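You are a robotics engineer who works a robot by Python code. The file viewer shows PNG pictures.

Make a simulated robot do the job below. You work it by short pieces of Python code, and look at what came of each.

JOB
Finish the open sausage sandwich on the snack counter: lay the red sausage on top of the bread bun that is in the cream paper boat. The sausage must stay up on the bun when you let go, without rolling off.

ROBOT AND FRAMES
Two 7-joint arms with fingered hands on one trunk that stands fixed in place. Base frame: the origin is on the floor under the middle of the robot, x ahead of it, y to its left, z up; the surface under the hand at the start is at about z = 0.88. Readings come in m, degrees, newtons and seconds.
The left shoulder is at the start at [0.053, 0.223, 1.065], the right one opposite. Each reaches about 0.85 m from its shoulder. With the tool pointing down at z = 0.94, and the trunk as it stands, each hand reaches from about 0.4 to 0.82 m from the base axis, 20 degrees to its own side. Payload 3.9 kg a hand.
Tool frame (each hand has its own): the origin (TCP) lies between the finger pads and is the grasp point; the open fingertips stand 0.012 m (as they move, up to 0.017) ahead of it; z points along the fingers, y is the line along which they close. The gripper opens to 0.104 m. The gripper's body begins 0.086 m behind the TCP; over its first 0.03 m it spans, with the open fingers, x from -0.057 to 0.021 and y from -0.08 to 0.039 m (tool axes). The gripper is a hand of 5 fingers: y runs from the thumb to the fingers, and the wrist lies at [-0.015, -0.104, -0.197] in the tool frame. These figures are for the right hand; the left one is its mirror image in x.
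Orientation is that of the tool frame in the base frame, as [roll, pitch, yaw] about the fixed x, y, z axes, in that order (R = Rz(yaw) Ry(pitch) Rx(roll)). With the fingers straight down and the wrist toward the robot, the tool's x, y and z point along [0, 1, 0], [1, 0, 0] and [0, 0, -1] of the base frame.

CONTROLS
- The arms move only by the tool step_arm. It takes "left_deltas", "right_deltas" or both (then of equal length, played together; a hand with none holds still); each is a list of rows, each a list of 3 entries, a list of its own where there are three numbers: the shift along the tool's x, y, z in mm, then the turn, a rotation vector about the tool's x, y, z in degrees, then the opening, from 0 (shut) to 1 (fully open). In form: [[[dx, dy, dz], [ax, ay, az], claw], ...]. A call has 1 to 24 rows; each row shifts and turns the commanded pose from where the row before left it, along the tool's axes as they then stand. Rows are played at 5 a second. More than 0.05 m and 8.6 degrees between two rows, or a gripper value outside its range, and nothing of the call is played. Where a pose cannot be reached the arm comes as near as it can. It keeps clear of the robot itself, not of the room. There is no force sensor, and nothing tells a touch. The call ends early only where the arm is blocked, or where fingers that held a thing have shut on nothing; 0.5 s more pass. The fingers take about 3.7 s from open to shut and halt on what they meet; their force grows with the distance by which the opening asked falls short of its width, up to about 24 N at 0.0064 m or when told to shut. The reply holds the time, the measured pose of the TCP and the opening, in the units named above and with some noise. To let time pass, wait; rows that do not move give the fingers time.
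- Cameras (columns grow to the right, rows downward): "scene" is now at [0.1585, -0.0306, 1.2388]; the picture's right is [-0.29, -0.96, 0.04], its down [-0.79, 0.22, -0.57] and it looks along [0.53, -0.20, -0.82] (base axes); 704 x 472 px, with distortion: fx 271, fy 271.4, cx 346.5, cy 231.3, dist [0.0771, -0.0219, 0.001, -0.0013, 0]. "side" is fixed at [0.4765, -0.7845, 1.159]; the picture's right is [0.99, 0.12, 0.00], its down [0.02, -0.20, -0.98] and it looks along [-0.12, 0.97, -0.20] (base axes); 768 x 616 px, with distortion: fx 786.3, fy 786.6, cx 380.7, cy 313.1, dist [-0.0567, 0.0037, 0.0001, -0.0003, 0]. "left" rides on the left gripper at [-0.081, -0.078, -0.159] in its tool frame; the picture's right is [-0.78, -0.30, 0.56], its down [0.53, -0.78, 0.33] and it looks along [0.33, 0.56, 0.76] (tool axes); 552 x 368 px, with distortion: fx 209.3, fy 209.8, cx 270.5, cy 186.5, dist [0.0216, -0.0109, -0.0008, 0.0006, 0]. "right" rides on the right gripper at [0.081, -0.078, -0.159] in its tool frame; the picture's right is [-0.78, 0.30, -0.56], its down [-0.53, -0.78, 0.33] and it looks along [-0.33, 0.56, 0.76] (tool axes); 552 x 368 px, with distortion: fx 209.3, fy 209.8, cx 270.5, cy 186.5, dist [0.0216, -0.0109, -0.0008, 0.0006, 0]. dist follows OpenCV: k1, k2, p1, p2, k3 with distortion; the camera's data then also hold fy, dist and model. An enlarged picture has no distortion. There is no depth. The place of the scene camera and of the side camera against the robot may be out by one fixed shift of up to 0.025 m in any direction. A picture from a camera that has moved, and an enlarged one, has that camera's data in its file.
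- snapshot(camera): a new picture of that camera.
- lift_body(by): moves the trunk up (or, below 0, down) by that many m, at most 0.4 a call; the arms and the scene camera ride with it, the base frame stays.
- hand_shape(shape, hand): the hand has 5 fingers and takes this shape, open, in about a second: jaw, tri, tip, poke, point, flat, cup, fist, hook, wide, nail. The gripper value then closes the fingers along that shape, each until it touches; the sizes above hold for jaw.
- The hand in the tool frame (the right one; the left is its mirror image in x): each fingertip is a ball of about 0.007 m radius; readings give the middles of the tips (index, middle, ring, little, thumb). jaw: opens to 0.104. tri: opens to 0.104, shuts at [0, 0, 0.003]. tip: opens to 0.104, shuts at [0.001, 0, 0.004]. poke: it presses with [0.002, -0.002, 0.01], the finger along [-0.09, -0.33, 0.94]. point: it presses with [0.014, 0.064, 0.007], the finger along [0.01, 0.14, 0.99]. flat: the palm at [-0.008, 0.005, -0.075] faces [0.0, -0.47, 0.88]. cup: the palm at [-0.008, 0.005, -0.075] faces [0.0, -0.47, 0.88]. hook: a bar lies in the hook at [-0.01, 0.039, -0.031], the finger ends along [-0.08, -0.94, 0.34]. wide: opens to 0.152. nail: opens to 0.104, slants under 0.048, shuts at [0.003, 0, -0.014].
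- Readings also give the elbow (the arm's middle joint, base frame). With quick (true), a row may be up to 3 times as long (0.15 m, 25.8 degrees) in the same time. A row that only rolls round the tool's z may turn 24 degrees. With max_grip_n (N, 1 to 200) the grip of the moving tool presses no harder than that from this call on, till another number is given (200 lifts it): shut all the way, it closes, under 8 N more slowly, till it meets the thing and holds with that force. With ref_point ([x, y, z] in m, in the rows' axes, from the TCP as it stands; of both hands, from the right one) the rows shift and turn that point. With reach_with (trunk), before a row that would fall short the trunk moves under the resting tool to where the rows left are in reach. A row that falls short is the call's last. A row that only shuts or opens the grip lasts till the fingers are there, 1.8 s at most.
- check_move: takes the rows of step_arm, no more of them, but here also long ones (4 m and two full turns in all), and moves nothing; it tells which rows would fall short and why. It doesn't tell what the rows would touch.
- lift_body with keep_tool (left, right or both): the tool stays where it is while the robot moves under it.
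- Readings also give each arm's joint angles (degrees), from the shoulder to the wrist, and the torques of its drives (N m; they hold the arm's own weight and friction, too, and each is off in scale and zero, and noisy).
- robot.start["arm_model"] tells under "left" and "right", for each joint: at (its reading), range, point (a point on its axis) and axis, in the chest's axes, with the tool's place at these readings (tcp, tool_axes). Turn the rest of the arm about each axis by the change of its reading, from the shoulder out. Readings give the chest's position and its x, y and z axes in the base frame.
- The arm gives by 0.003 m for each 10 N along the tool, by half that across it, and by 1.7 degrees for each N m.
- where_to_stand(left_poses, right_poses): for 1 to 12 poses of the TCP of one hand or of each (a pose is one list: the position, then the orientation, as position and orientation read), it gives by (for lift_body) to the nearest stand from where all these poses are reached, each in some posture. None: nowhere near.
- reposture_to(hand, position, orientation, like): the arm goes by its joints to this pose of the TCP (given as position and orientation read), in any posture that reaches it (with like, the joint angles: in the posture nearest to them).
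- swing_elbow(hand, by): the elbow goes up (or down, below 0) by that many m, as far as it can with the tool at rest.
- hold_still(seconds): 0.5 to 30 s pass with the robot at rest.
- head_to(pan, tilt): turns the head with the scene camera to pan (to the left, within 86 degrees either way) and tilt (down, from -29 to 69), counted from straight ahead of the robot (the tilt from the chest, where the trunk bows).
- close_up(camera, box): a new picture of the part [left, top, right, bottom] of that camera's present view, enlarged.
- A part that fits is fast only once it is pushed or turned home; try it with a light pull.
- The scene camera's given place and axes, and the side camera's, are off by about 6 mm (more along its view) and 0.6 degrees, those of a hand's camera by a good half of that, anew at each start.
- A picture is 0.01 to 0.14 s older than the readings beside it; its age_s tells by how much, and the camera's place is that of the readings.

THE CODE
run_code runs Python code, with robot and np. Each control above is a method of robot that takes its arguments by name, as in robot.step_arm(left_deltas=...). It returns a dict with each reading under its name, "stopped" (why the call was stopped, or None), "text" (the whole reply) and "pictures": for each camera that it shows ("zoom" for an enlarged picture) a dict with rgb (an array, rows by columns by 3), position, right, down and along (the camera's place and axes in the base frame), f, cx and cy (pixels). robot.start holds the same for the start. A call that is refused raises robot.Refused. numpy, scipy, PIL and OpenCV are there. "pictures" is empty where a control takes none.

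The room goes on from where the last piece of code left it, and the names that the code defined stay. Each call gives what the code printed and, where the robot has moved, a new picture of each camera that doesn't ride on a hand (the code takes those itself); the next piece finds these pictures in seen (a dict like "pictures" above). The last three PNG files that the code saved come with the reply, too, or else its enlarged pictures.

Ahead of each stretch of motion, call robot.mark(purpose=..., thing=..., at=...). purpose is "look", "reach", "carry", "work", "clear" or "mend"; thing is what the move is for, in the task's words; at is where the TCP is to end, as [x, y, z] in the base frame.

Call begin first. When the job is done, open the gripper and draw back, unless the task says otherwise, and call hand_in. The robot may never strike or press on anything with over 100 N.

Request:
begin()

```text
The code runs in /workdir/runs/start0.
time: 0.0
left_position: [0.5425, 0.1215, 1.0656]
left_orientation: [-180.0, 0.0, 89.9]
left_width: 0.1036
left_shape: jaw
left_fingertips: [[-0.0063, 0.0578, 0.0027], [0.0106, 0.0592, 0.0046], [0.0285, 0.06, -0.0009], [0.0424, 0.0574, -0.0187], [0.0001, -0.0589, 0.0021]]
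left_joint angles: [111.2, 33.5, -69.6, 98.9, 70.8, -98.9, 60.3]
left_joint torques: [18.97, 0.39, 7.43, -1.07, -0.9, 0.2, 0.02]
left_elbow: [0.3267, 0.3878, 1.1315]
right_position: [0.5011, -0.321, 1.1033]
right_orientation: [-180.0, 0.0, 90.1]
right_width: 0.1037
right_shape: jaw
right_fingertips: [[0.0058, 0.0588, 0.0029], [-0.0116, 0.0597, 0.0038], [-0.0284, 0.0593, 0.0004], [-0.0432, 0.0571, -0.0198], [0.0002, -0.0587, 0.0017]]
right_joint angles: [98.1, 54.5, -41.5, 101.2, -108.2, 109.3, -145.5]
right_joint torques: [11.0, -0.63, 4.62, 0.16, -0.48, -0.59, -0.02]
right_elbow: [0.254, -0.4822, 1.0772]
trunk travel left (down, up): [-0.187, 0.204]
chest position: [0.0158, -0.0011, 1.0702]
chest axes: [[0.9886, -0.0003, -0.1505], [0.0004, 1.0, 0.0008], [0.1505, -0.0009, 0.9886]]
head pan, tilt: [-17.1, 47.1]
at 0 s; pictures: scene, side
```

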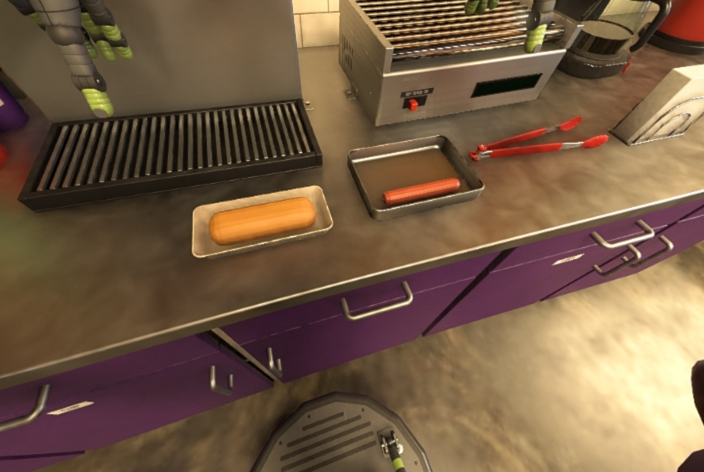

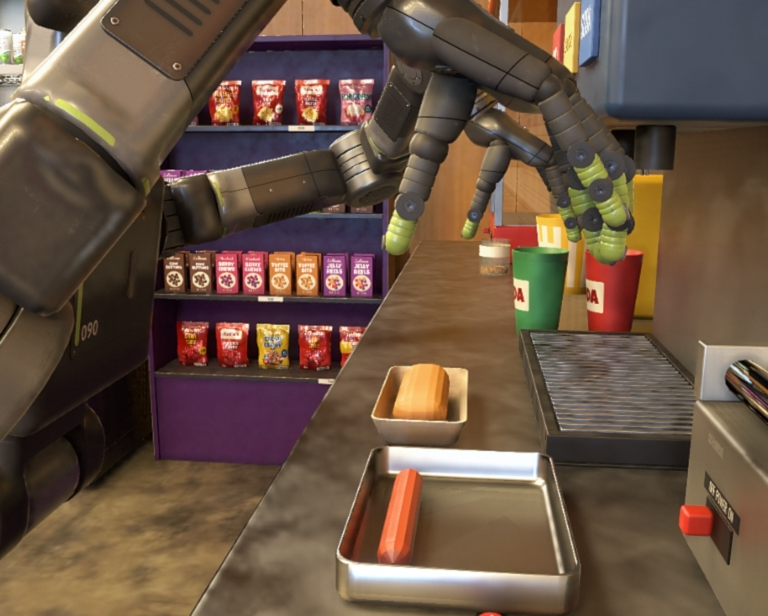

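```python
print(robot.start.keys())
for k,v in robot.start['pictures'].items():
    print(k,{a:(b if a!='rgb' else b.shape) for a,b in v.items()})
from PIL import Image
Z={}
for n,cam,box in [('a','scene',[330,120,500,234]),('b','scene',[180,165,350,279]),('c','side',[320,340,600,616])]:
    r=robot.close_up(camera=cam,box=box)
    p=r['pictures']['zoom'];Z[n]=p
    print({a:(b if a!='rgb' else b.shape) for a,b in p.items()})
    Image.fromarray(p['rgb']).save(n+'.png')
print(robot.start['arm_model'])
```

```text
dict_keys(['stopped', 'text', 'time', 'left_position', 'left_orientation', 'left_width', 'left_shape', 'left_fingertips', 'left_joint angles', 'left_joint torques', 'left_elbow', 'right_position', 'right_orientation', 'right_width', 'right_shape', 'right_fingertips', 'right_joint angles', 'right_joint torques', 'right_elbow', 'trunk travel left (down, up)', 'chest position', 'chest axes', 'head pan, tilt', 'pictures', 'arm_model'])
scene {'position': array([ 0.1585, -0.0306,  1.2388]), 'right': array([-0.2903, -0.956 ,  0.0434]), 'down': array([-0.7948,  0.2156, -0.5673]), 'along': array([ 0.5329, -0.1991, -0.8224]), 'f': 271.0, 'cx': 346.5, 'cy': 231.3, 'fy': 271.4, 'dist': array([ 0.0771, -0.0219,  0.001 , -0.0013,  0.    ]), 'model': 'radial', 'age_s': 0.041, 'rgb': (472, 704, 3)}
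right {'position': array([ 0.4238, -0.2411,  1.2621]), 'right': array([ 0.297 , -0.7773,  0.5546]), 'down': array([-0.7781, -0.5336, -0.3311]), 'along': array([ 0.5534, -0.3332, -0.7634]), 'f': 209.3, 'cx': 270.5, 'cy': 186.5, 'fy': 209.8, 'dist': array([ 0.0216, -0.0109, -0.0008,  0.0006,  0.    ]), 'model': 'radial', 'age_s': 0.023, 'rgb': (368, 552, 3)}
left {'position': array([0.4628, 0.0399, 1.2254]), 'right': array([-0.2957, -0.7765, -0.5564]), 'down': array([-0.7779,  0.5338, -0.3316]), 'along': array([ 0.5545,  0.3347, -0.7619]), 'f': 209.3, 'cx': 270.5, 'cy': 186.5, 'fy': 209.8, 'dist': array([ 0.0216, -0.0109, -0.0008,  0.0006,  0.    ]), 'model': 'radial', 'age_s': 0.049, 'rgb': (368, 552, 3)}
side {'position': array([ 0.4765, -0.7845,  1.159 ]), 'right': array([0.9927, 0.1206, 0.    ]), 'down': array([ 0.024 , -0.1977, -0.98  ]), 'along': array([-0.1182,  0.9728, -0.1992]), 'f': 786.3, 'cx': 380.7, 'cy': 313.1, 'fy': 786.6, 'dist': array([-0.0567,  0.0037,  0.0001, -0.0003,  0.    ]), 'model': 'radial', 'age_s': 0.107, 'rgb': (616, 768, 3)}
{'position': array([ 0.1585, -0.0306,  1.2388]), 'right': array([-0.2903, -0.956 ,  0.0434]), 'down': array([-0.7948,  0.2156, -0.5673]), 'along': array([ 0.5329, -0.1991, -0.8224]), 'f': 1139.8, 'cx': 70.0, 'cy': 462.1, 'age_s': 0.041, 'rgb': (474, 704, 3)}
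{'position': array([ 0.1585, -0.0306,  1.2388]), 'right': array([-0.2903, -0.956 ,  0.0434]), 'down': array([-0.7948,  0.2156, -0.5673]), 'along': array([ 0.5329, -0.1991, -0.8224]), 'f': 1131.2, 'cx': 683.0, 'cy': 275.2, 'age_s': 0.041, 'rgb': (474, 704, 3)}
{'position': array([ 0.4765, -0.7845,  1.159 ]), 'right': array([0.9927, 0.1206, 0.    ]), 'down': array([ 0.024 , -0.1977, -0.98  ]), 'along': array([-0.1182,  0.9728, -0.1992]), 'f': 1725.8, 'cx': 207.2, 'cy': -59.1, 'age_s': 0.107, 'rgb': (614, 768, 3)}
{'left': {'at': [111.16, 33.55, -69.64, 98.9, 70.83, -98.91, 60.28], 'range': [[-66.0, 170.0], [-23.0, 147.0], [-147.0, 147.0], [2.0, 144.0], [-164.0, 164.0], [-115.0, 115.0], [-172.0, 172.0]], 'point': [[0.0377, 0.1544, 0.0003], [0.0378, 0.2239, 0.0002], [0.1141, 0.2782, 0.0299], [0.2993, 0.3894, 0.1094], [0.3382, 0.3149, 0.1615], [0.3859, 0.1387, 0.256], [0.4253, 0.1387, 0.2176]], 'axis': [[-0.0001, -1.0, 0.0008], [-0.3629, 0.0008, 0.9318], [-0.7767, -0.5528, -0.302], [0.5194, -0.2907, -0.8036], [-0.2319, 0.8571, -0.4599], [-0.6063, -0.4971, -0.6207], [-0.7156, 0.0006, 0.6985]], 'slides': [False, False, False, False, False, False, False], 'tcp': [0.519, 0.1235, 0.0769], 'tool_axes': [[-0.0007, 1.0, -0.0015], [0.9885, 0.0009, 0.1512], [0.1512, -0.0014, -0.9885]]}, 'right': {'at': [98.11, 54.53, -41.5, 101.18, -108.18, 109.25, -145.47], 'range': [[-66.0, 170.0], [-23.0, 147.0], [-147.0, 147.0], [2.0, 144.0], [-164.0, 164.0], [-115.0, 115.0], [-172.0, 172.0]], 'point': [[0.0377, -0.1527, 0.0005], [0.0377, -0.2222, 0.0006], [0.0941, -0.3022, 0.0088], [0.2343, -0.4813, 0.0443], [0.277, -0.4439, 0.1253], [0.3403, -0.3338, 0.287], [0.3796, -0.3338, 0.2485]], 'axis': [[-0.0001, -1.0, 0.0008], [0.1431, -0.0008, -0.9897], [0.5741, -0.8145, 0.0837], [-0.6986, -0.434, 0.5689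], [0.3076, 0.5357, 0.7864], [-0.3958, 0.8236, -0.4062], [0.7155, -0.0007, -0.6986]], 'slides': [False, False, False, False, False, False, False], 'tcp': [0.4733, -0.319, 0.1077], 'tool_axes': [[0.0003, 1.0, -0.0008], [0.9885, -0.0001, 0.151], [0.151, -0.0008, -0.9885]]}}
at 0 s; pictures: a.png, b.png, c.png
```

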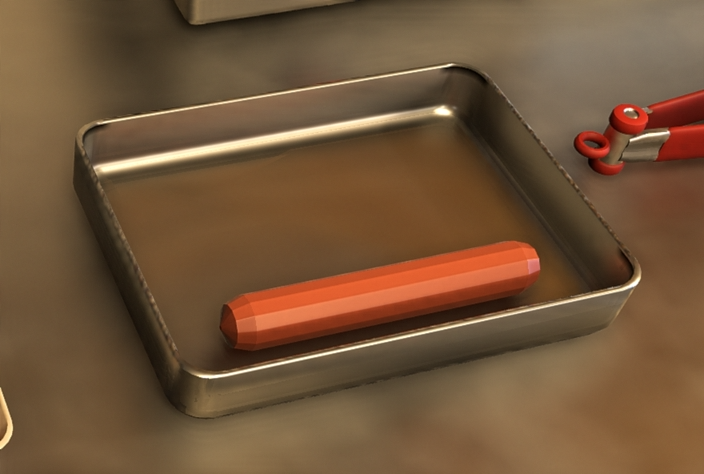

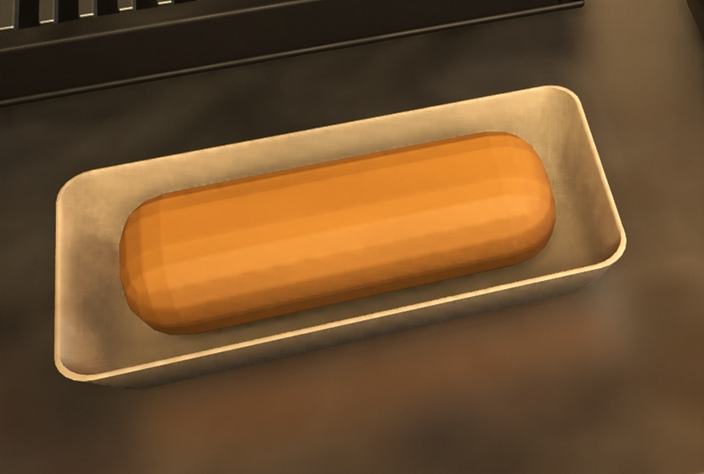

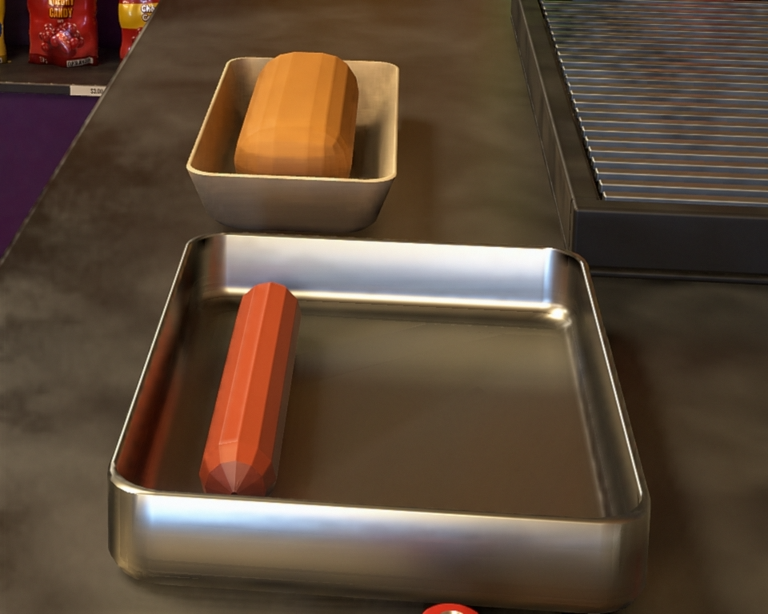

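```python
for cam in ['left','right']:
    p=robot.snapshot(camera=cam)['pictures'][cam];Z[cam+'0']=p
    Image.fromarray(p['rgb']).resize((1104,736),Image.LANCZOS).save(cam+'.png')
p=robot.close_up(camera='side',box=[355,350,485,454])['pictures']['zoom'];Z['d']=p
Image.fromarray(p['rgb']).save('d.png');print({a:(b if a!='rgb' else b.shape) for a,b in p.items()})
```

```text
{'position': array([ 0.4765, -0.7845,  1.159 ]), 'right': array([0.9927, 0.1206, 0.    ]), 'down': array([ 0.024 , -0.1977, -0.98  ]), 'along': array([-0.1182,  0.9728, -0.1992]), 'f': 4629.8, 'cx': 151.8, 'cy': -217.3, 'age_s': 0.107, 'rgb': (614, 768, 3)}
at 0 s; pictures: left.png, right.png, d.png
```

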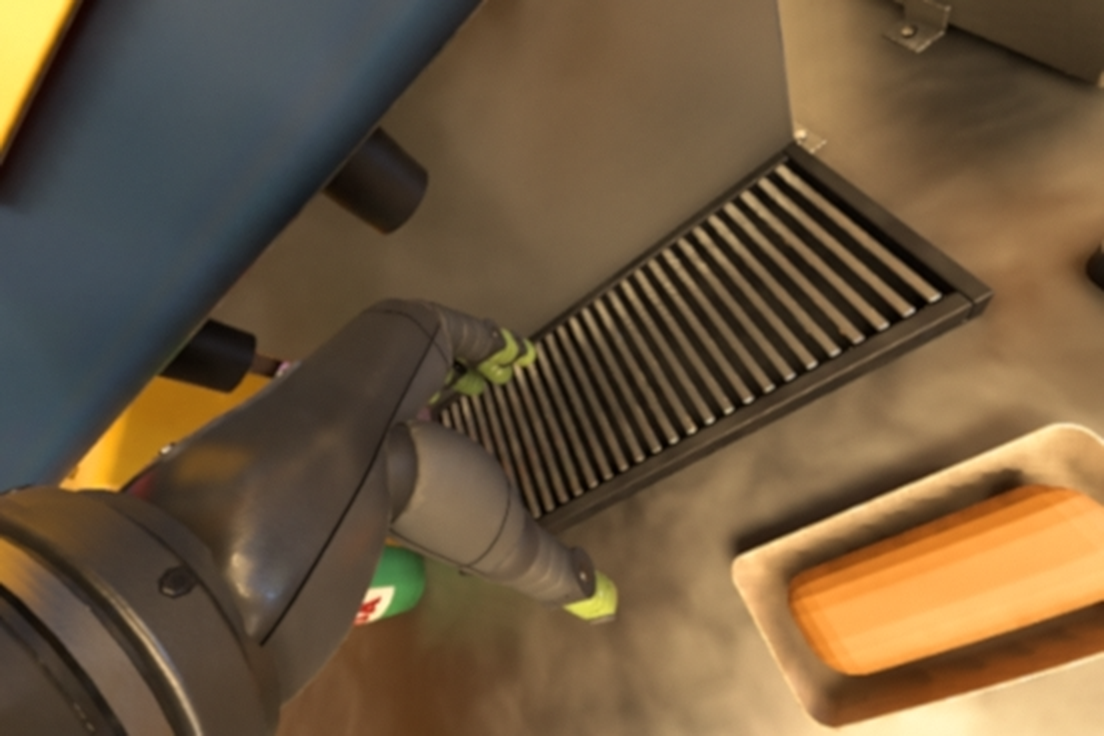

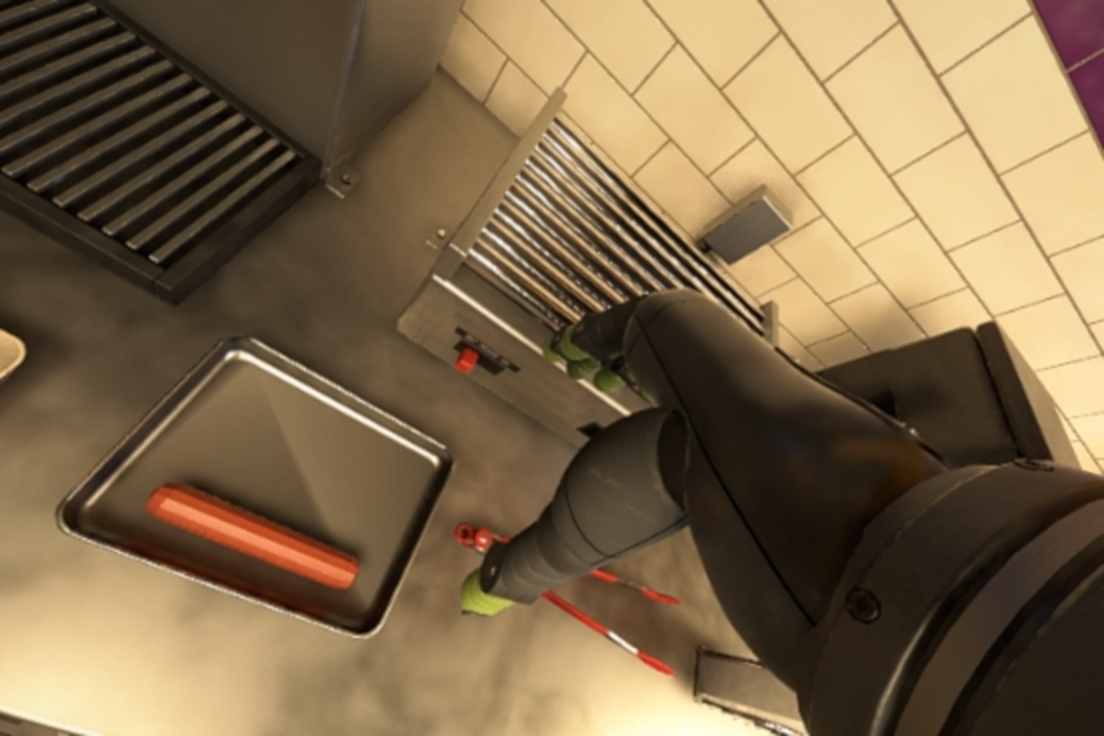

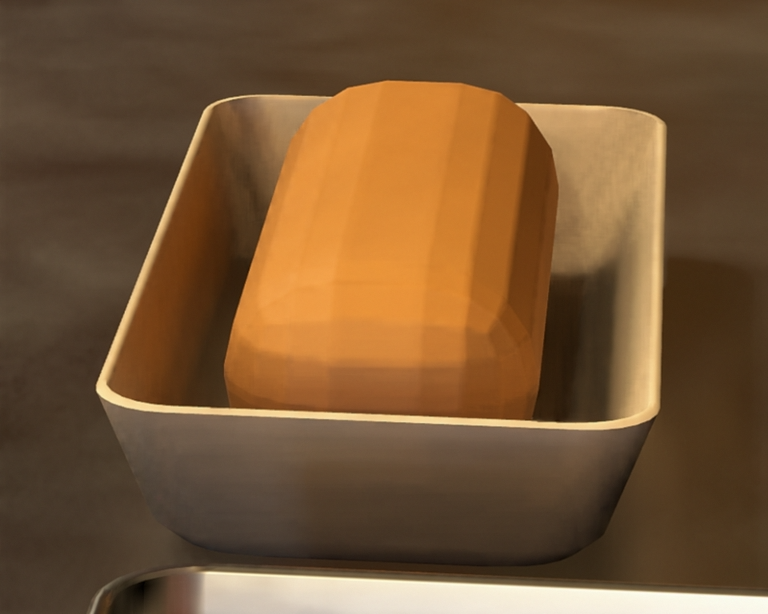

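```python
def zoom(n,cam,box,save=True):
    p=robot.close_up(camera=cam,box=box)['pictures']['zoom'];Z[n]=p;p['cam']=cam
    if save: Image.fromarray(p['rgb']).save(n+'.png')
    print(n,p['f'],p['cx'],p['cy'],p['rgb'].shape)
    return p
zoom('e','right',[15,160,255,320]);zoom('f','left',[342,228,552,368]);zoom('g','side',[325,440,515,592])
```

```text
e 480.4 587.4 63.0 (372, 552, 3)
f 534.9 -180.9 -103.0 (372, 552, 3)
g 3133.0 225.7 -506.4 (614, 768, 3)
at 0 s; pictures: e.png, f.png, g.png
```

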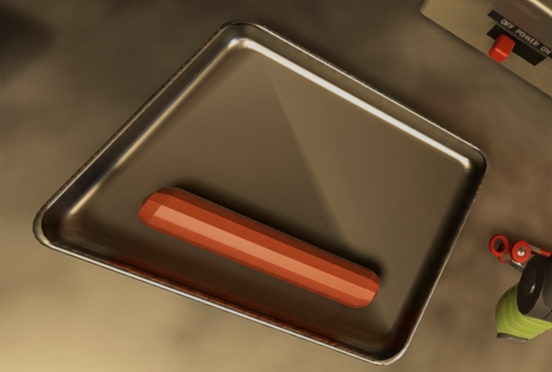

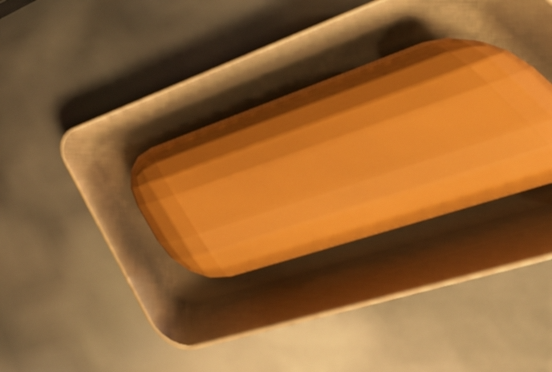

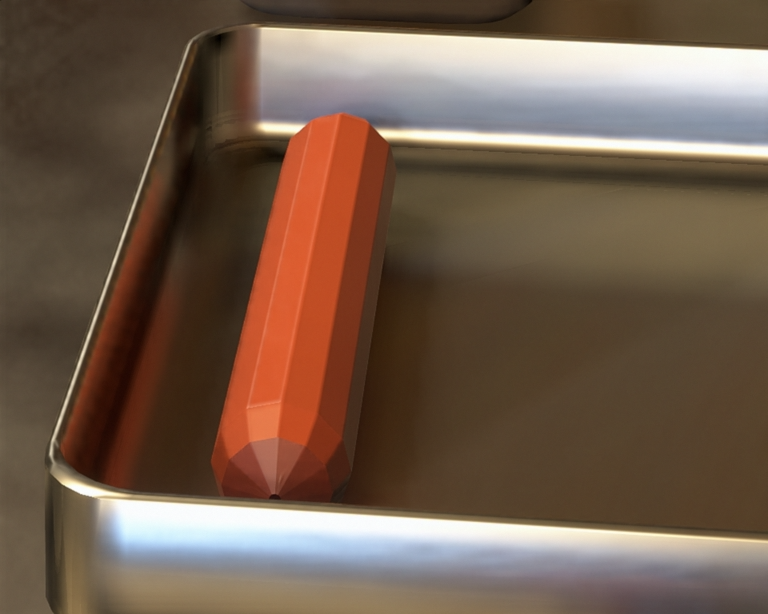

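```python
import cv2
from PIL import ImageDraw
from scipy.spatial.transform import Rotation as Rot
def ray(p,uv):
    u,v=uv
    if 'dist' in p:
        K=np.array([[p['f'],0,p['cx']],[0,p['fy'],p['cy']],[0,0,1]])
        x,y=cv2.undistortPoints(np.array([[[u,v]]],float),K,np.array(p['dist']))[0,0]
    else: x,y=(u-p['cx'])/p['f'],(v-p['cy'])/p['f']
    d=x*p['right']+y*p['down']+p['along'];return np.array(p['position']),d/np.linalg.norm(d)
def onz(p,uv,z):
    o,d=ray(p,uv);return o+d*(z-o[2])/d[2]
def tri(obs):
    A=np.zeros((3,3));b=np.zeros(3);rs=[ray(*o) for o in obs]
    for o,d in rs:
        M=np.eye(3)-np.outer(d,d);A+=M;b+=M@o
    X=np.linalg.solve(A,b)
    return X,[np.linalg.norm(np.cross(X-o,d)) for o,d in rs]
def proj(p,X):
    X=np.atleast_2d(X)-p['position'];c=np.stack([X@p['right'],X@p['down'],X@p['along']],1)
    if 'dist' in p:
        K=np.array([[p['f'],0,p['cx']],[0,p['fy'],p['cy']],[0,0,1]])
        return cv2.projectPoints(c,np.zeros(3),np.zeros(3),K,np.array(p['dist']))[0][:,0]
    return c[:,:2]/c[:,2:]*p['f']+[p['cx'],p['cy']]
np.set_printoptions(precision=4,suppress=True)
print('near tip',tri([(Z['g'],(274,497)),(Z['e'],(380,290))]))
print('far tip',tri([(Z['a'],(221,327)),(Z['e'],(141,204))]))
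print('pivot',tri([(Z['a'],(629,113)),(Z['e'],(521,252))]))
def sheet(names,fn,w=500):
    ims=[]
    for n in names:
        im=Image.fromarray(Z[n]['rgb']);ims.append(im)
    W=max(i.width for i in ims);H=max(i.height for i in ims)
    S=Image.new('RGB',(800*2,620*((len(ims)+1)//2)))
    for k,i in enumerate(ims):S.paste(i,(800*(k%2),620*(k//2)))
    S.save(fn)
zoom('h','scene',[280,75,430,176]);zoom('i','right',[70,70,265,200]);zoom('j','left',[310,0,550,165])
```

```text
near tip (array([ 0.435 , -0.3203,  0.8983]), [np.float64(0.00692736061018767), np.float64(0.006927360610187763)])
far tip (array([ 0.432 , -0.1854,  0.8978]), [np.float64(0.007447946323704949), np.float64(0.007447946323704955)])
pivot (array([ 0.4931, -0.4053,  0.9117]), [np.float64(0.008455234489464756), np.float64(0.008455234489464671)])
h 1282.5 312.0 728.0 (474, 704, 3)
i 597.8 567.6 331.7 (372, 552, 3)
j 464.7 -82.4 418.8 (372, 552, 3)
at 0 s; pictures: h.png, i.png, j.png
```

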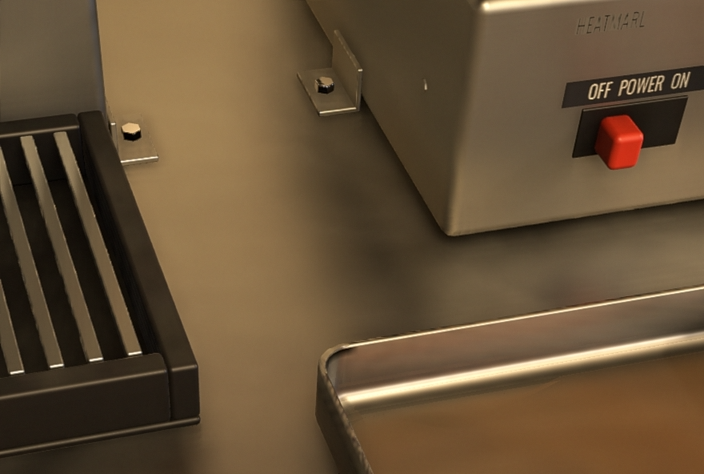

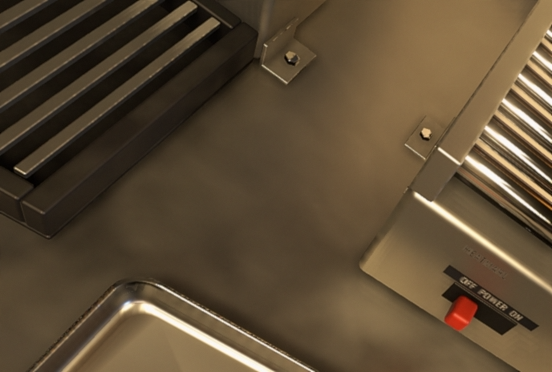

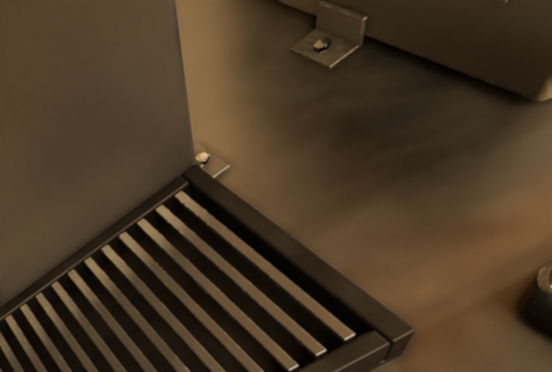

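```python
zoom('k','side',[500,310,768,560]);zoom('l','side',[370,120,650,300]);zoom('m','scene',[0,0,200,220])
```

```text
k 1894.5 -206.0 7.6 (614, 768, 3)
l 2134.7 28.9 589.7 (614, 768, 3)
m 614.5 775.7 498.2 (474, 704, 3)
at 0 s; pictures: k.png, l.png, m.png
```

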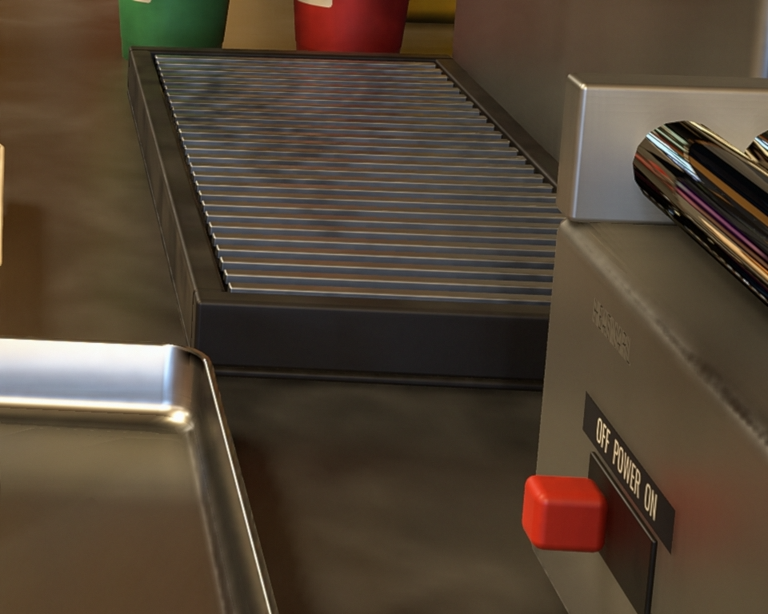

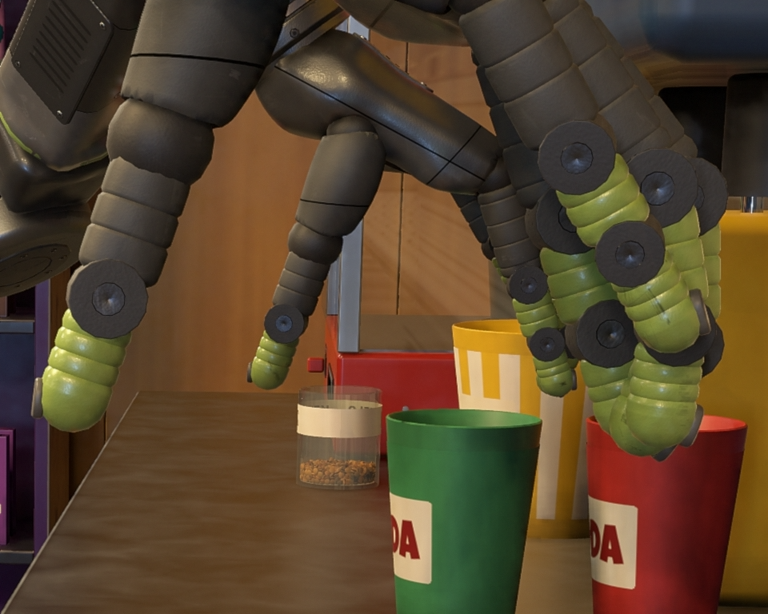

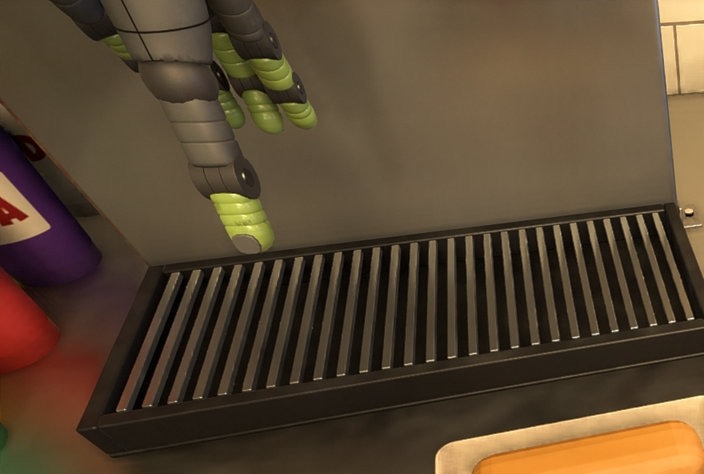

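```python
from scipy.optimize import least_squares
for n,c in dict(a='scene',b='scene',c='side',d='side').items(): Z[n]['cam']=c
S0=robot.start
def Rof(r,h='right'): return Rot.from_euler('xyz',r[h+'_orientation'],degrees=True).as_matrix()
def tips(r,h='right'): return np.array(r[h+'_position'])+np.array(r[h+'_fingertips'])@Rof(r,h).T
TL,TR=tips(S0,'left'),tips(S0,'right')
known=[('l',(73,400),TR[4]),('l',(268,373),TL[4]),('l',(555,381),TL[0]),('l',(668,323),TR[3]),
       ('m',(254,235),TL[4]),('m',(304,117),TL[0]),('m',(271,122),TL[1]),('m',(234,117),TL[2])]
pts={'s1':[('h',(131,129)),('i',(291,57)),('j',(202,158))],
's2':[('h',(324,82)),('i',(426,133)),('j',(321,44))],
'c1':[('h',(158,157)),('i',(287,83)),('j',(230,166))],
'c2':[('h',(321,113)),('i',(405,144)),('j',(331,67))],
'b1':[('h',(135,354)),('i',(20,171)),('j',(350,337)),('k',(228,290))],
'b2':[('h',(96,360)),('j',(321,353))],
'dr':[('h',(197,366)),('j',(413,329)),('k',(197,303))],
'dl':[('k',(131,49)),('m',(78,431))],
'l1':[('h',(567,82)),('i',(449,264)),('k',(586,392))],
'l2':[('h',(561,108)),('i',(444,272)),('k',(583,430))],
'l3':[('i',(539,324)),('k',(675,509))],
'l4':[('i',(532,332)),('k',(671,553))],
'near':[('g',(274,497)),('e',(380,290))],
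'far':[('a',(221,327)),('e',(141,204))],
'piv':[('a',(629,113)),('e',(521,252))]}
cams=['scene','side','left','right']
def corr(p,x):
    q=dict(p);B=np.stack([p['right'],p['down'],p['along']],1)
    U,_,Vt=np.linalg.svd(B);B=U@Vt
    q['position']=p['position']+B@x[:3];B2=B@Rot.from_rotvec(x[3:6]).as_matrix()
    q['right'],q['down'],q['along']=B2.T;return q
def run_ba():
    names=list(pts)
    def res(x):
        C={c:x[6*i:6*i+6] for i,c in enumerate(cams)};r=[]
        P={n:corr(Z[n],C[Z[n]['cam']]) for n in Z if 'cam' in Z[n]}
        for c in cams:
            big=c in('scene','side');r+=list(C[c][:3]/(0.015 if big else 0.003))+list(C[c][3:]/np.radians(0.6 if big else 0.35))
        for n,uv,X in known:
            d=np.linalg.norm(X-P[n]['position']);r+=list((proj(P[n],X)[0]-uv)/P[n]['f']*d/0.0012)
        for k,nm in enumerate(names):
            X=x[24+3*k:27+3*k]
            for n,uv in pts[nm]: r+=list((proj(P[n],X)[0]-uv)/2.0)
        return np.array(r)
    x0=np.concatenate([np.zeros(24)]+[tri([(Z[n],uv) for n,uv in pts[nm]])[0] for nm in names])
    s=least_squares(res,x0,loss='soft_l1',x_scale=0.01)
    C={c:s.x[6*i:6*i+6] for i,c in enumerate(cams)}
    for c in cams: print(c,C[c][:3],np.degrees(C[c][3:]))
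    for k,nm in enumerate(names): print(nm,s.x[24+3*k:27+3*k])
    print(np.round(s.fun,1));return C
C=run_ba()
def P(n): return corr(Z[n],C[Z[n]['cam']])
```

```text
scene [-0.0093 -0.0054  0.0087] [ 0.2861 -0.1997 -0.0821]
side [0.0093 0.0038 0.0077] [-0.0874  0.439  -0.0006]
left [ 0.0012 -0.0007 -0.0006] [-0.0014  0.1386  0.0484]
right [ 0.0014  0.0009 -0.0007] [ 0.0601  0.2284 -0.0497]
s1 [ 0.7613 -0.1253  0.8861]
s2 [ 0.7826 -0.2299  0.8858]
c1 [ 0.7421 -0.1342  0.8817]
c2 [ 0.7623 -0.2222  0.8817]
b1 [ 0.5706 -0.0874  0.9079]
b2 [ 0.5699 -0.0721  0.9086]
dr [ 0.5571 -0.1084  0.9093]
dl [0.5594 0.3298 0.9055]
l1 [ 0.6392 -0.2879  0.955 ]
l2 [ 0.6393 -0.288   0.9442]
l3 [ 0.6392 -0.3569  0.9557]
l4 [ 0.6387 -0.3584  0.9456]
near [ 0.4414 -0.3227  0.8976]
far [ 0.4373 -0.1818  0.8983]
piv [ 0.4987 -0.4005  0.9135]
[-0.6 -0.4  0.6  0.5 -0.3 -0.1  0.6  0.3  0.5 -0.1  0.7 -0.   0.4 -0.2
 -0.2 -0.   0.4  0.1  0.5  0.3 -0.2  0.2  0.7 -0.1 -0.2  0.1  0.2  0.1
  0.1 -0.4 -0.1 -0.4  0.5  0.2  0.   0.5  1.2  0.6 -2.6 -1.7  0.1  0.1
  0.1 -0.3  0.1  0.2  0.   0.1  0.2 -0.4  0.2  0.1  0.2  0.  -0.1 -0.1
 -0.2 -0.  -0.1 -0.   0.1  0.1  0.   0.  -0.1  0.1  0.1  0.9 -0.4 -0.2
  0.  -0.4 -0.1  0.1  0.1 -0.1 -0.5 -0.4  0.3  0.  -0.1  0.4 -0.1  0.2
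 -0.1 -0.2 -0.3  0.1  0.5  0.3 -0.  -0.1  0.1 -0.4 -0.4 -0.2 -0.1  0.2
 -0.1  0.1  0.  -0.   0.3 -0.4 -0.1  0.1  0.2 -0.  -0.2  0.8  0.2  0.1
 -0.1 -0.3  0.2  0.  -0.2 -0.3]
at 0 s; pictures: none, as the robot has not moved
```

```python
def mask_red(p):
    hsv=cv2.cvtColor(p['rgb'],cv2.COLOR_RGB2HSV).astype(int)
    return (((hsv[...,0]<10)|(hsv[...,0]>170))&(hsv[...,1]>120)&(hsv[...,2]>70)).astype(np.uint8)
# sausage silhouette lines
sil={'a':[(250,292),(490,243),(262,346),(510,295)],'e':[(180,190),(360,265),(155,228),(345,305)],'g':[(288,145),(217,435),(396,165),(352,460)]}
def res(x):
    A=np.array([x[0],-0.25,x[1]]);u=np.array([x[2],1,0]);u/=np.linalg.norm(u);r=[]
    for n,l in sil.items():
        for uv in l:
            o,d=ray(P(n),uv);m=np.cross(u,d);m/=np.linalg.norm(m);r.append(abs((A-o)@m)-x[3])
    return np.array(r)*1000
s=least_squares(res,[0.439,0.897,-0.03,0.012]);print(s.x,s.fun)
# tray rim
def sd_rr(Q,x):
    cx,cy,yaw,a,b,r=x;c,s_=np.cos(yaw),np.sin(yaw);d=Q[:2]-[cx,cy];l=np.abs([c*d[0]+s_*d[1],-s_*d[0]+c*d[1]])-[a-r,b-r]
    return np.linalg.norm(np.maximum(l,0))+min(max(l),0)-r
rim={'a':[(110,120),(440,65),(490,80),(632,258),(610,291),(215,376),(178,358),(82,152)],
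 'e':[(60,249),(370,362),(408,345),(486,170),(470,143),(260,27),(215,31),(42,212)],
 'c':[(140,491),(610,520),(643,490),(588,270),(550,249),(230,235),(186,250),(113,465)]}
def fit_rim(rim,x0):
    f=lambda x:np.array([sd_rr(onz(P(n),uv,x[6]),x[:6])*1000 for n,l in rim.items() for uv in l]+[(x[5]-0.012)*300])
    s=least_squares(f,x0,loss='soft_l1');print(s.x,np.degrees(s.x[2]),np.round(s.fun,1));return s.x
tray=fit_rim(rim,[0.48,-0.25,0,0.08,0.1,0.012,0.91])
boat={'b':[(100,170),(540,87),(580,105),(623,232),(600,266),(100,379),(56,350),(57,205)],
'd':[(150,409),(600,425),(659,390),(664,135),(600,107),(260,96),(203,120),(103,375)],
'f':[(85,126),(370,4),(65,160),(155,325),(200,344),(540,261)]}
bt=fit_rim(boat,[0.44,0,0,0.04,0.1,0.012,0.91])
for z in [0.92,0.925,0.93,0.935]:
    print(z,'d',[onz(P('d'),uv,z)[:2] for uv in [(386,82),(460,84),(335,288),(425,292)]])
```

```text
[0.4404 0.8947 0.0032 0.0113] [-0.1575  0.655  -0.2469 -0.1787 -1.1347 -0.4108  0.2419  1.4052 -0.747
 -0.5947  0.4294  0.7389]
[ 0.4801 -0.2523  0.0027  0.0737  0.0989  0.0162  0.9109] 0.15197478488741986 [-0.6 -0.   1.3  1.6  0.7  1.4 -0.2 -0.4 -0.5  1.5  0.4 -0.5 -0.1 -0.4
  1.3  0.8 -2.5 -1.3  1.   2.3 -0.3 -1.2 -2.2 -1.5  1.3]
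[0.4393 0.0081 0.0047 0.0443 0.0948 0.015  0.9101] 0.26811668213077683 [-0.4  0.   0.4  0.7  1.6  2.1  0.9  0.8 -1.6 -0.4  2.1  2.8 -0.1 -0.3
 -2.6 -1.4 -1.1 -0.5 -0.4 -0.8 -0.3  0.9  0.9]
0.92 d [array([0.4328, 0.0793]), array([0.447 , 0.0795]), array([ 0.4327, -0.0498]), array([ 0.4475, -0.0501])]
0.925 d [array([0.434, 0.061]), array([0.4478, 0.0612]), array([ 0.4338, -0.0653]), array([ 0.4483, -0.0657])]
0.93 d [array([0.4351, 0.0427]), array([0.4486, 0.0429]), array([ 0.435 , -0.0808]), array([ 0.4491, -0.0812])]
0.935 d [array([0.4362, 0.0244]), array([0.4494, 0.0246]), array([ 0.4361, -0.0964]), array([ 0.4499, -0.0968])]
at 0 s; pictures: none, as the robot has not moved
```

```python
def enh(n,lo,hi,sc=1):
    g=cv2.GaussianBlur(Z[n]['rgb'][...,1].astype(np.float32),(0,0),1.2)
    im=np.clip((g-lo)/(hi-lo),0,1)*255
    Image.fromarray(im.astype(np.uint8)).save(n+'_e.png')
enh('b',115,170);enh('d',100,160);enh('f',110,160)
```

```text
at 0 s; pictures: b_e.png, d_e.png, f_e.png
```

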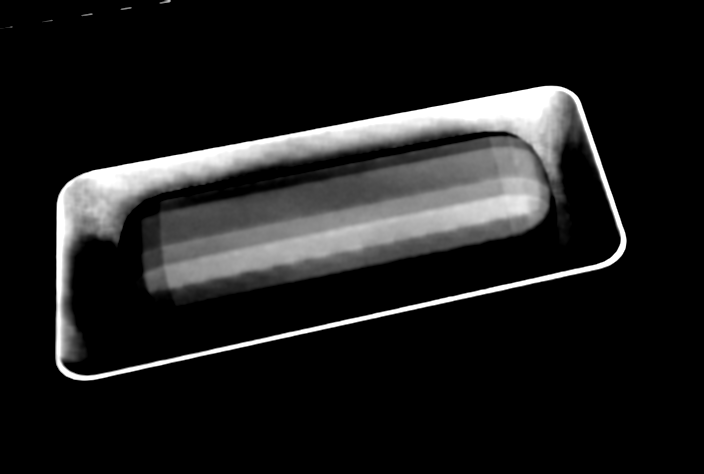

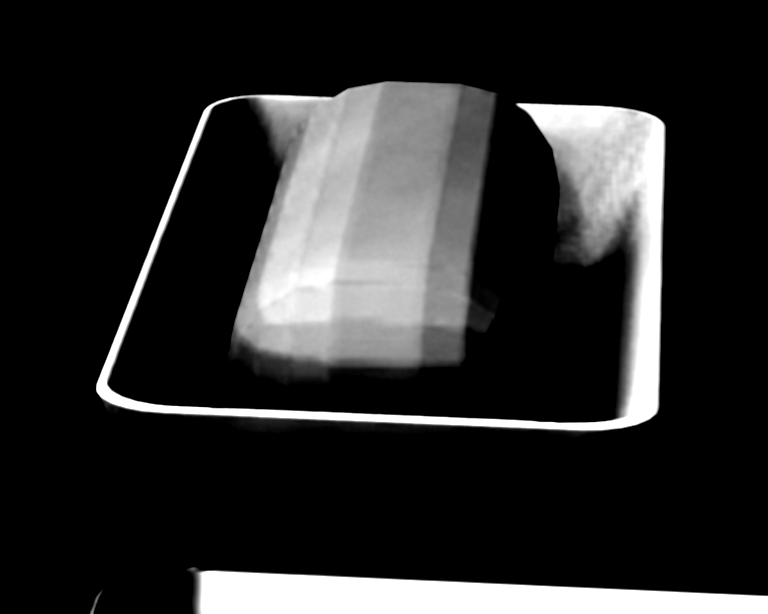

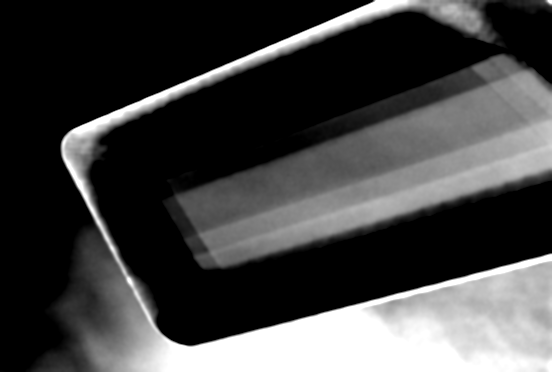

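```python
pts.pop('far');pts.pop('near')
pts.update({'bun+far':[('b',(161,211)),('d',(460,84)),('f',(175,195))],
'bun+near':[('b',(163,245)),('d',(386,82)),('f',(196,232))],
'bun-far':[('b',(494,149)),('d',(425,285)),('f',(485,84))],
'bun-near':[('b',(502,179)),('d',(335,281)),('f',(529,122))]})
known=known[:-1]
C=run_ba()
s=least_squares(res,[0.439,0.897,-0.03,0.012]);print(s.x,s.fun)
tray=fit_rim(rim,[0.48,-0.25,0,0.08,0.1,0.012,0.91]);bt=fit_rim(boat,[0.44,0,0,0.04,0.1,0.012,0.91])
z=s.x[1]
print(onz(P('a'),(221,327),z),onz(P('g'),(274,497),z),onz(P('e'),(139,210),z),onz(P('e'),(380,292),z),onz(P('a'),(540,262),z))
zoom('n','scene',[378,160,468,221]);zoom('o','right',[65,228,190,311])
```

```text
scene [-0.013  -0.0051  0.0108] [0.3869 0.0264 0.1144]
side [0.0094 0.0038 0.0068] [-0.0799  0.4095 -0.018 ]
left [ 0.0008 -0.0017  0.0012] [0.1627 0.1829 0.3537]
right [0.0012 0.0004 0.0004] [ 0.0993  0.1572 -0.1078]
s1 [ 0.7602 -0.1251  0.887 ]
s2 [ 0.7811 -0.2293  0.8868]
c1 [ 0.7413 -0.1339  0.8824]
c2 [ 0.7611 -0.2216  0.8826]
b1 [ 0.5711 -0.0868  0.9078]
b2 [ 0.5709 -0.0715  0.9084]
dr [ 0.5575 -0.1075  0.9092]
dl [0.5591 0.3268 0.9066]
l1 [ 0.6397 -0.2873  0.9547]
l2 [ 0.6398 -0.2874  0.9438]
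l3 [ 0.6399 -0.3561  0.9553]
l4 [ 0.6393 -0.3577  0.9451]
piv [ 0.4999 -0.4003  0.912 ]
bun+far [0.4472 0.0656 0.9238]
bun+near [0.4332 0.0659 0.9236]
bun-far [ 0.4473 -0.0478  0.9205]
bun-near [ 0.4326 -0.0482  0.9208]
[-0.9 -0.3  0.7  0.6  0.   0.2  0.6  0.3  0.5 -0.1  0.7 -0.   0.3 -0.6
  0.4  0.5  0.5  1.   0.4  0.1  0.1  0.3  0.4 -0.3 -0.1  0.2  0.4  0.2
  0.2 -0.2 -0.2 -0.2  0.3 -0.  -0.6 -0.1  0.4  0.1  0.1 -0.   0.2 -0.3
  0.1  0.3 -0.1  0.1  0.2 -0.2  0.2  0.   0.2 -0.  -0.1 -0.  -0.1  0.1
 -0.2 -0.1  0.   0.3  0.  -0.1  0.2  0.3 -0.2  0.5 -0.2  0.1  0.5 -0.5
  0.  -0.  -0.   0.  -0.3 -0.2  0.5  0.4  0.3  0.1  0.  -0.1  0.   0.1
 -0.4 -0.   0.5  0.3 -0.1 -0.   0.1 -0.5 -0.4 -0.1 -0.1  0.2 -0.1  0.1
  0.  -0.   0.3 -0.4 -0.1  0.1  0.2  0.  -0.2 -0.3  0.2 -0.4 -0.4  0.1
 -0.6 -0.2 -0.3 -1.1 -0.6  0.3 -0.1 -0.2 -0.3  1.2  0.1 -0.2  0.2 -0.8
  0.4  1.   0.6 -0.2  0.1  0.4]
[0.4408 0.8948 0.0029 0.0112] [-0.1342  0.3651 -0.3163  0.1021 -0.8013  0.0593 -0.1047  0.9103 -0.3815
 -0.2678  0.111   0.4581]
[ 0.4808 -0.2514  0.0017  0.0738  0.0989  0.0159  0.9103] 0.09667187112806387 [-0.4 -0.1  1.   0.6  0.7  1.1  0.3 -0.3 -0.5  1.   0.8 -0.3  0.1 -0.6
  0.9  0.  -2.1 -1.4  0.7  1.8 -0.2 -1.  -1.3 -0.8  1.2]
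[ 0.4405  0.0091 -0.0003  0.0443  0.0945  0.0147  0.9099] -0.01913086145794987 [-0.6  0.1  0.3  0.4  1.1  1.8  0.6  0.6 -0.5 -0.6  1.1  0.9 -0.3  0.1
 -0.7 -0.3 -0.6 -0.2 -0.3 -1.  -1.1  0.2  0.8]
[ 0.4407 -0.1814  0.8948] [ 0.4409 -0.3183  0.8948] [ 0.4349 -0.1825  0.8948] [ 0.4422 -0.3232  0.8948] [ 0.4402 -0.3264  0.8948]
n 2116.0 -238.9 553.0 (474, 704, 3)
o 931.0 907.9 -180.4 (372, 552, 3)
at 0 s; pictures: n.png, o.png
```

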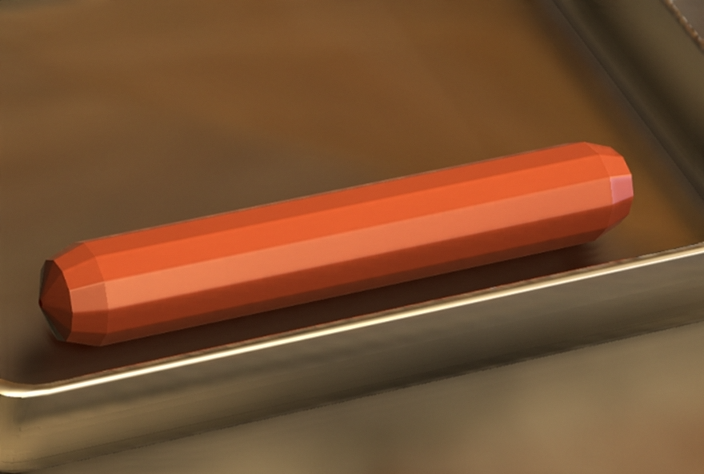

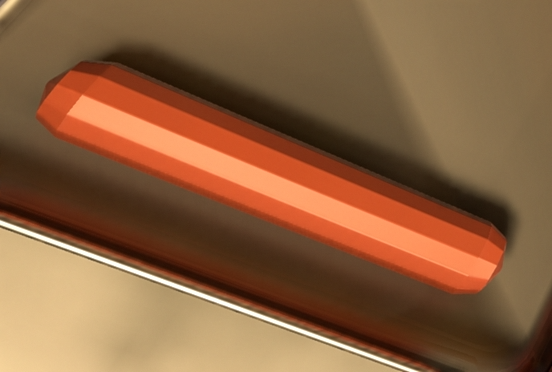

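```python
for uv,ang in [((105,282),30),((610,176),30),((107,308),60),((611,203),60)]:
    print(onz(P('n'),uv,0.8948+0.0114*np.cos(np.radians(ang)))+[0.0114*np.sin(np.radians(ang)),0,0])
for uv,ang in [((84,95),0),((481,259),0),((72,113),30),((472,275),30)]:
    print('o',onz(P('o'),uv,0.8948+0.0114*np.cos(np.radians(ang)))+[0.0114*np.sin(np.radians(ang)),0,0])
RD=np.array([[0,1,0],[1,0,0],[0,0,-1.]]).T
def rows_from(p0,R0,way):
    rows=[];p=np.array(p0,float);R=R0
    for q,Rq,g in way:
        rows.append([(R.T@(np.array(q)-p)*1000).tolist(),np.degrees(Rot.from_matrix(R.T@Rq).as_rotvec()).tolist(),float(g)]);p=np.array(q,float);R=Rq
    return rows
p0=np.array(S0['right_position']);R0=Rof(S0)
way=[([0.442,-0.252,0.94],RD,.33),([0.442,-0.252,0.90],RD,.33),([0.442,-0.252,0.96],RD,.2),([0.44,-0.12,0.97],RD,.2),([0.44,0.009,0.96],RD,.2),([0.44,0.009,0.936],RD,.2),([0.44,0.0,1.0],RD,.5),([0.44,-0.15,1.05],RD,.5)]
print(robot.check_move(right_deltas=rows_from(p0,R0,way))['text'])
```

```text
[ 0.4404 -0.1918  0.9047]
[ 0.4409 -0.3132  0.9047]
[ 0.441  -0.1916  0.9005]
[ 0.4409 -0.3128  0.9005]
o [ 0.4407 -0.1915  0.9062]
o [ 0.4401 -0.3127  0.9062]
o [ 0.4413 -0.1919  0.9047]
o [ 0.4408 -0.3128  0.9047]
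every row is in reach
right fingertips at the last pose, as now bent (base frame): [[0.498, -0.143, 1.048], [0.499, -0.16, 1.047], [0.499, -0.177, 1.051], [0.497, -0.192, 1.07], [0.381, -0.149, 1.049]]
at 0 s; pictures: scene, side
```

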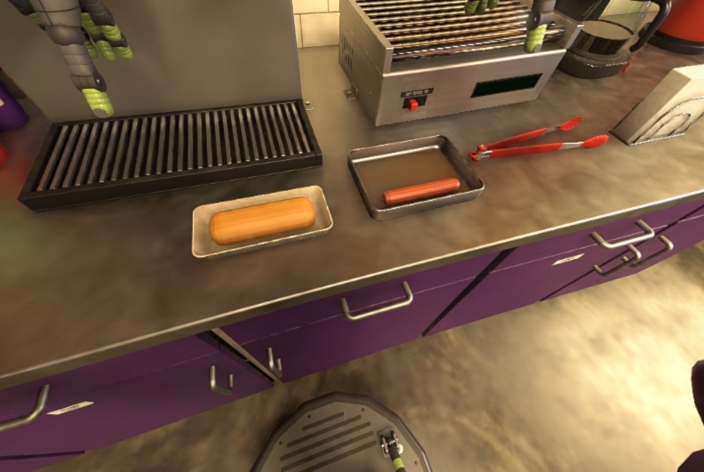

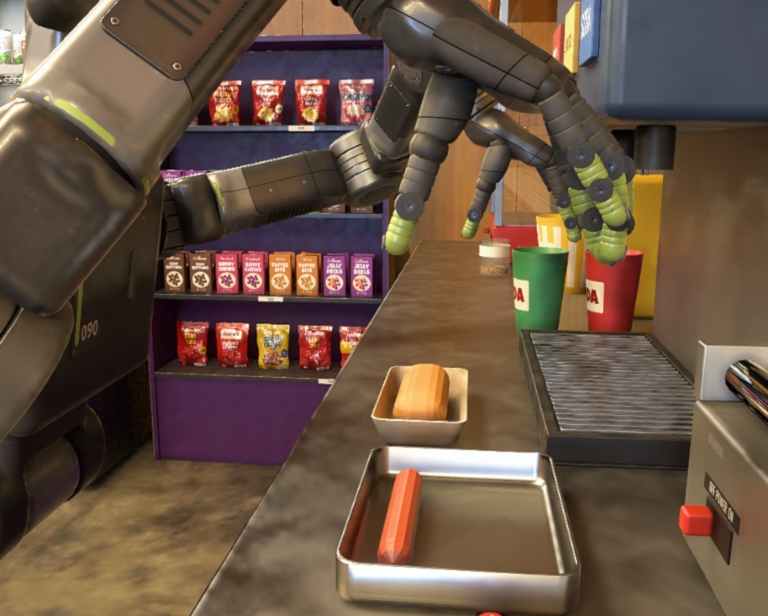

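```python
def show(r):
    print('stopped',r['stopped'],'t',r['time'])
    for k in ['right_position','right_orientation','right_width','right_fingertips','right_joint angles','right_joint torques','right_elbow','chest position','left_position']: print(k,r[k])
    print(tips(r))
def ease(t): return t*t*(3-2*t)
def bez(Ps,t):
    Ps=[np.array(p,float) for p in Ps]
    while len(Ps)>1: Ps=[a+(b-a)*t for a,b in zip(Ps,Ps[1:])]
    return Ps[0]
robot.mark(purpose='reach',thing='red sausage',at=[0.442,-0.251,0.899])
r=robot.hand_shape(shape='tri',hand='right')
p0=np.array(S0['right_position']);R0=Rof(S0)
goal=np.array([0.442,-0.251,0.935]);N=14
way=[(bez([p0,goal+[0,0,0.07],goal],ease((i+1)/N)),RD,max(0.33,1-0.67*(i+1)/(N-1))) for i in range(N)]
r=robot.step_arm(right_deltas=rows_from(p0,R0,way));cmd=goal.copy();Rc=RD.copy()
show(r)
zoom('p','side',[310,370,550,562]);zoom('q','right',[150,130,390,290]);zoom('r','scene',[330,110,500,224])
```

```text
stopped None t 5.0
right_position [0.4408, -0.2491, 0.9368]
right_orientation [-179.9, -0.1, 90.1]
right_width 0.0332
right_fingertips [[0.0079, 0.0242, 0.0042], [-0.0087, 0.0244, 0.0034], [-0.025, -0.0067, -0.0546], [-0.0373, -0.008, -0.0618], [-0.0006, -0.0243, 0.0026]]
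right_joint angles [82.2, 65.8, -55.1, 132.0, -114.7, 91.6, -120.5]
right_joint torques [8.57, 1.18, 5.85, 0.17, -0.75, -0.17, -0.02]
right_elbow [0.1981, -0.5135, 1.0327]
chest position [0.0155, -0.001, 1.0699]
left_position [0.5422, 0.1219, 1.0653]
[[ 0.465  -0.2412  0.9326]
 [ 0.4652 -0.2578  0.9333]
 [ 0.4342 -0.2742  0.9914]
 [ 0.433  -0.2865  0.9985]
 [ 0.4165 -0.2497  0.9342]]
p 2490.8 226.0 -180.4 (614, 768, 3)
q 484.3 277.3 132.0 (372, 552, 3)
r 1142.2 69.4 503.8 (474, 704, 3)
at 5 s; pictures: scene, side, p.png, q.png, r.png
```

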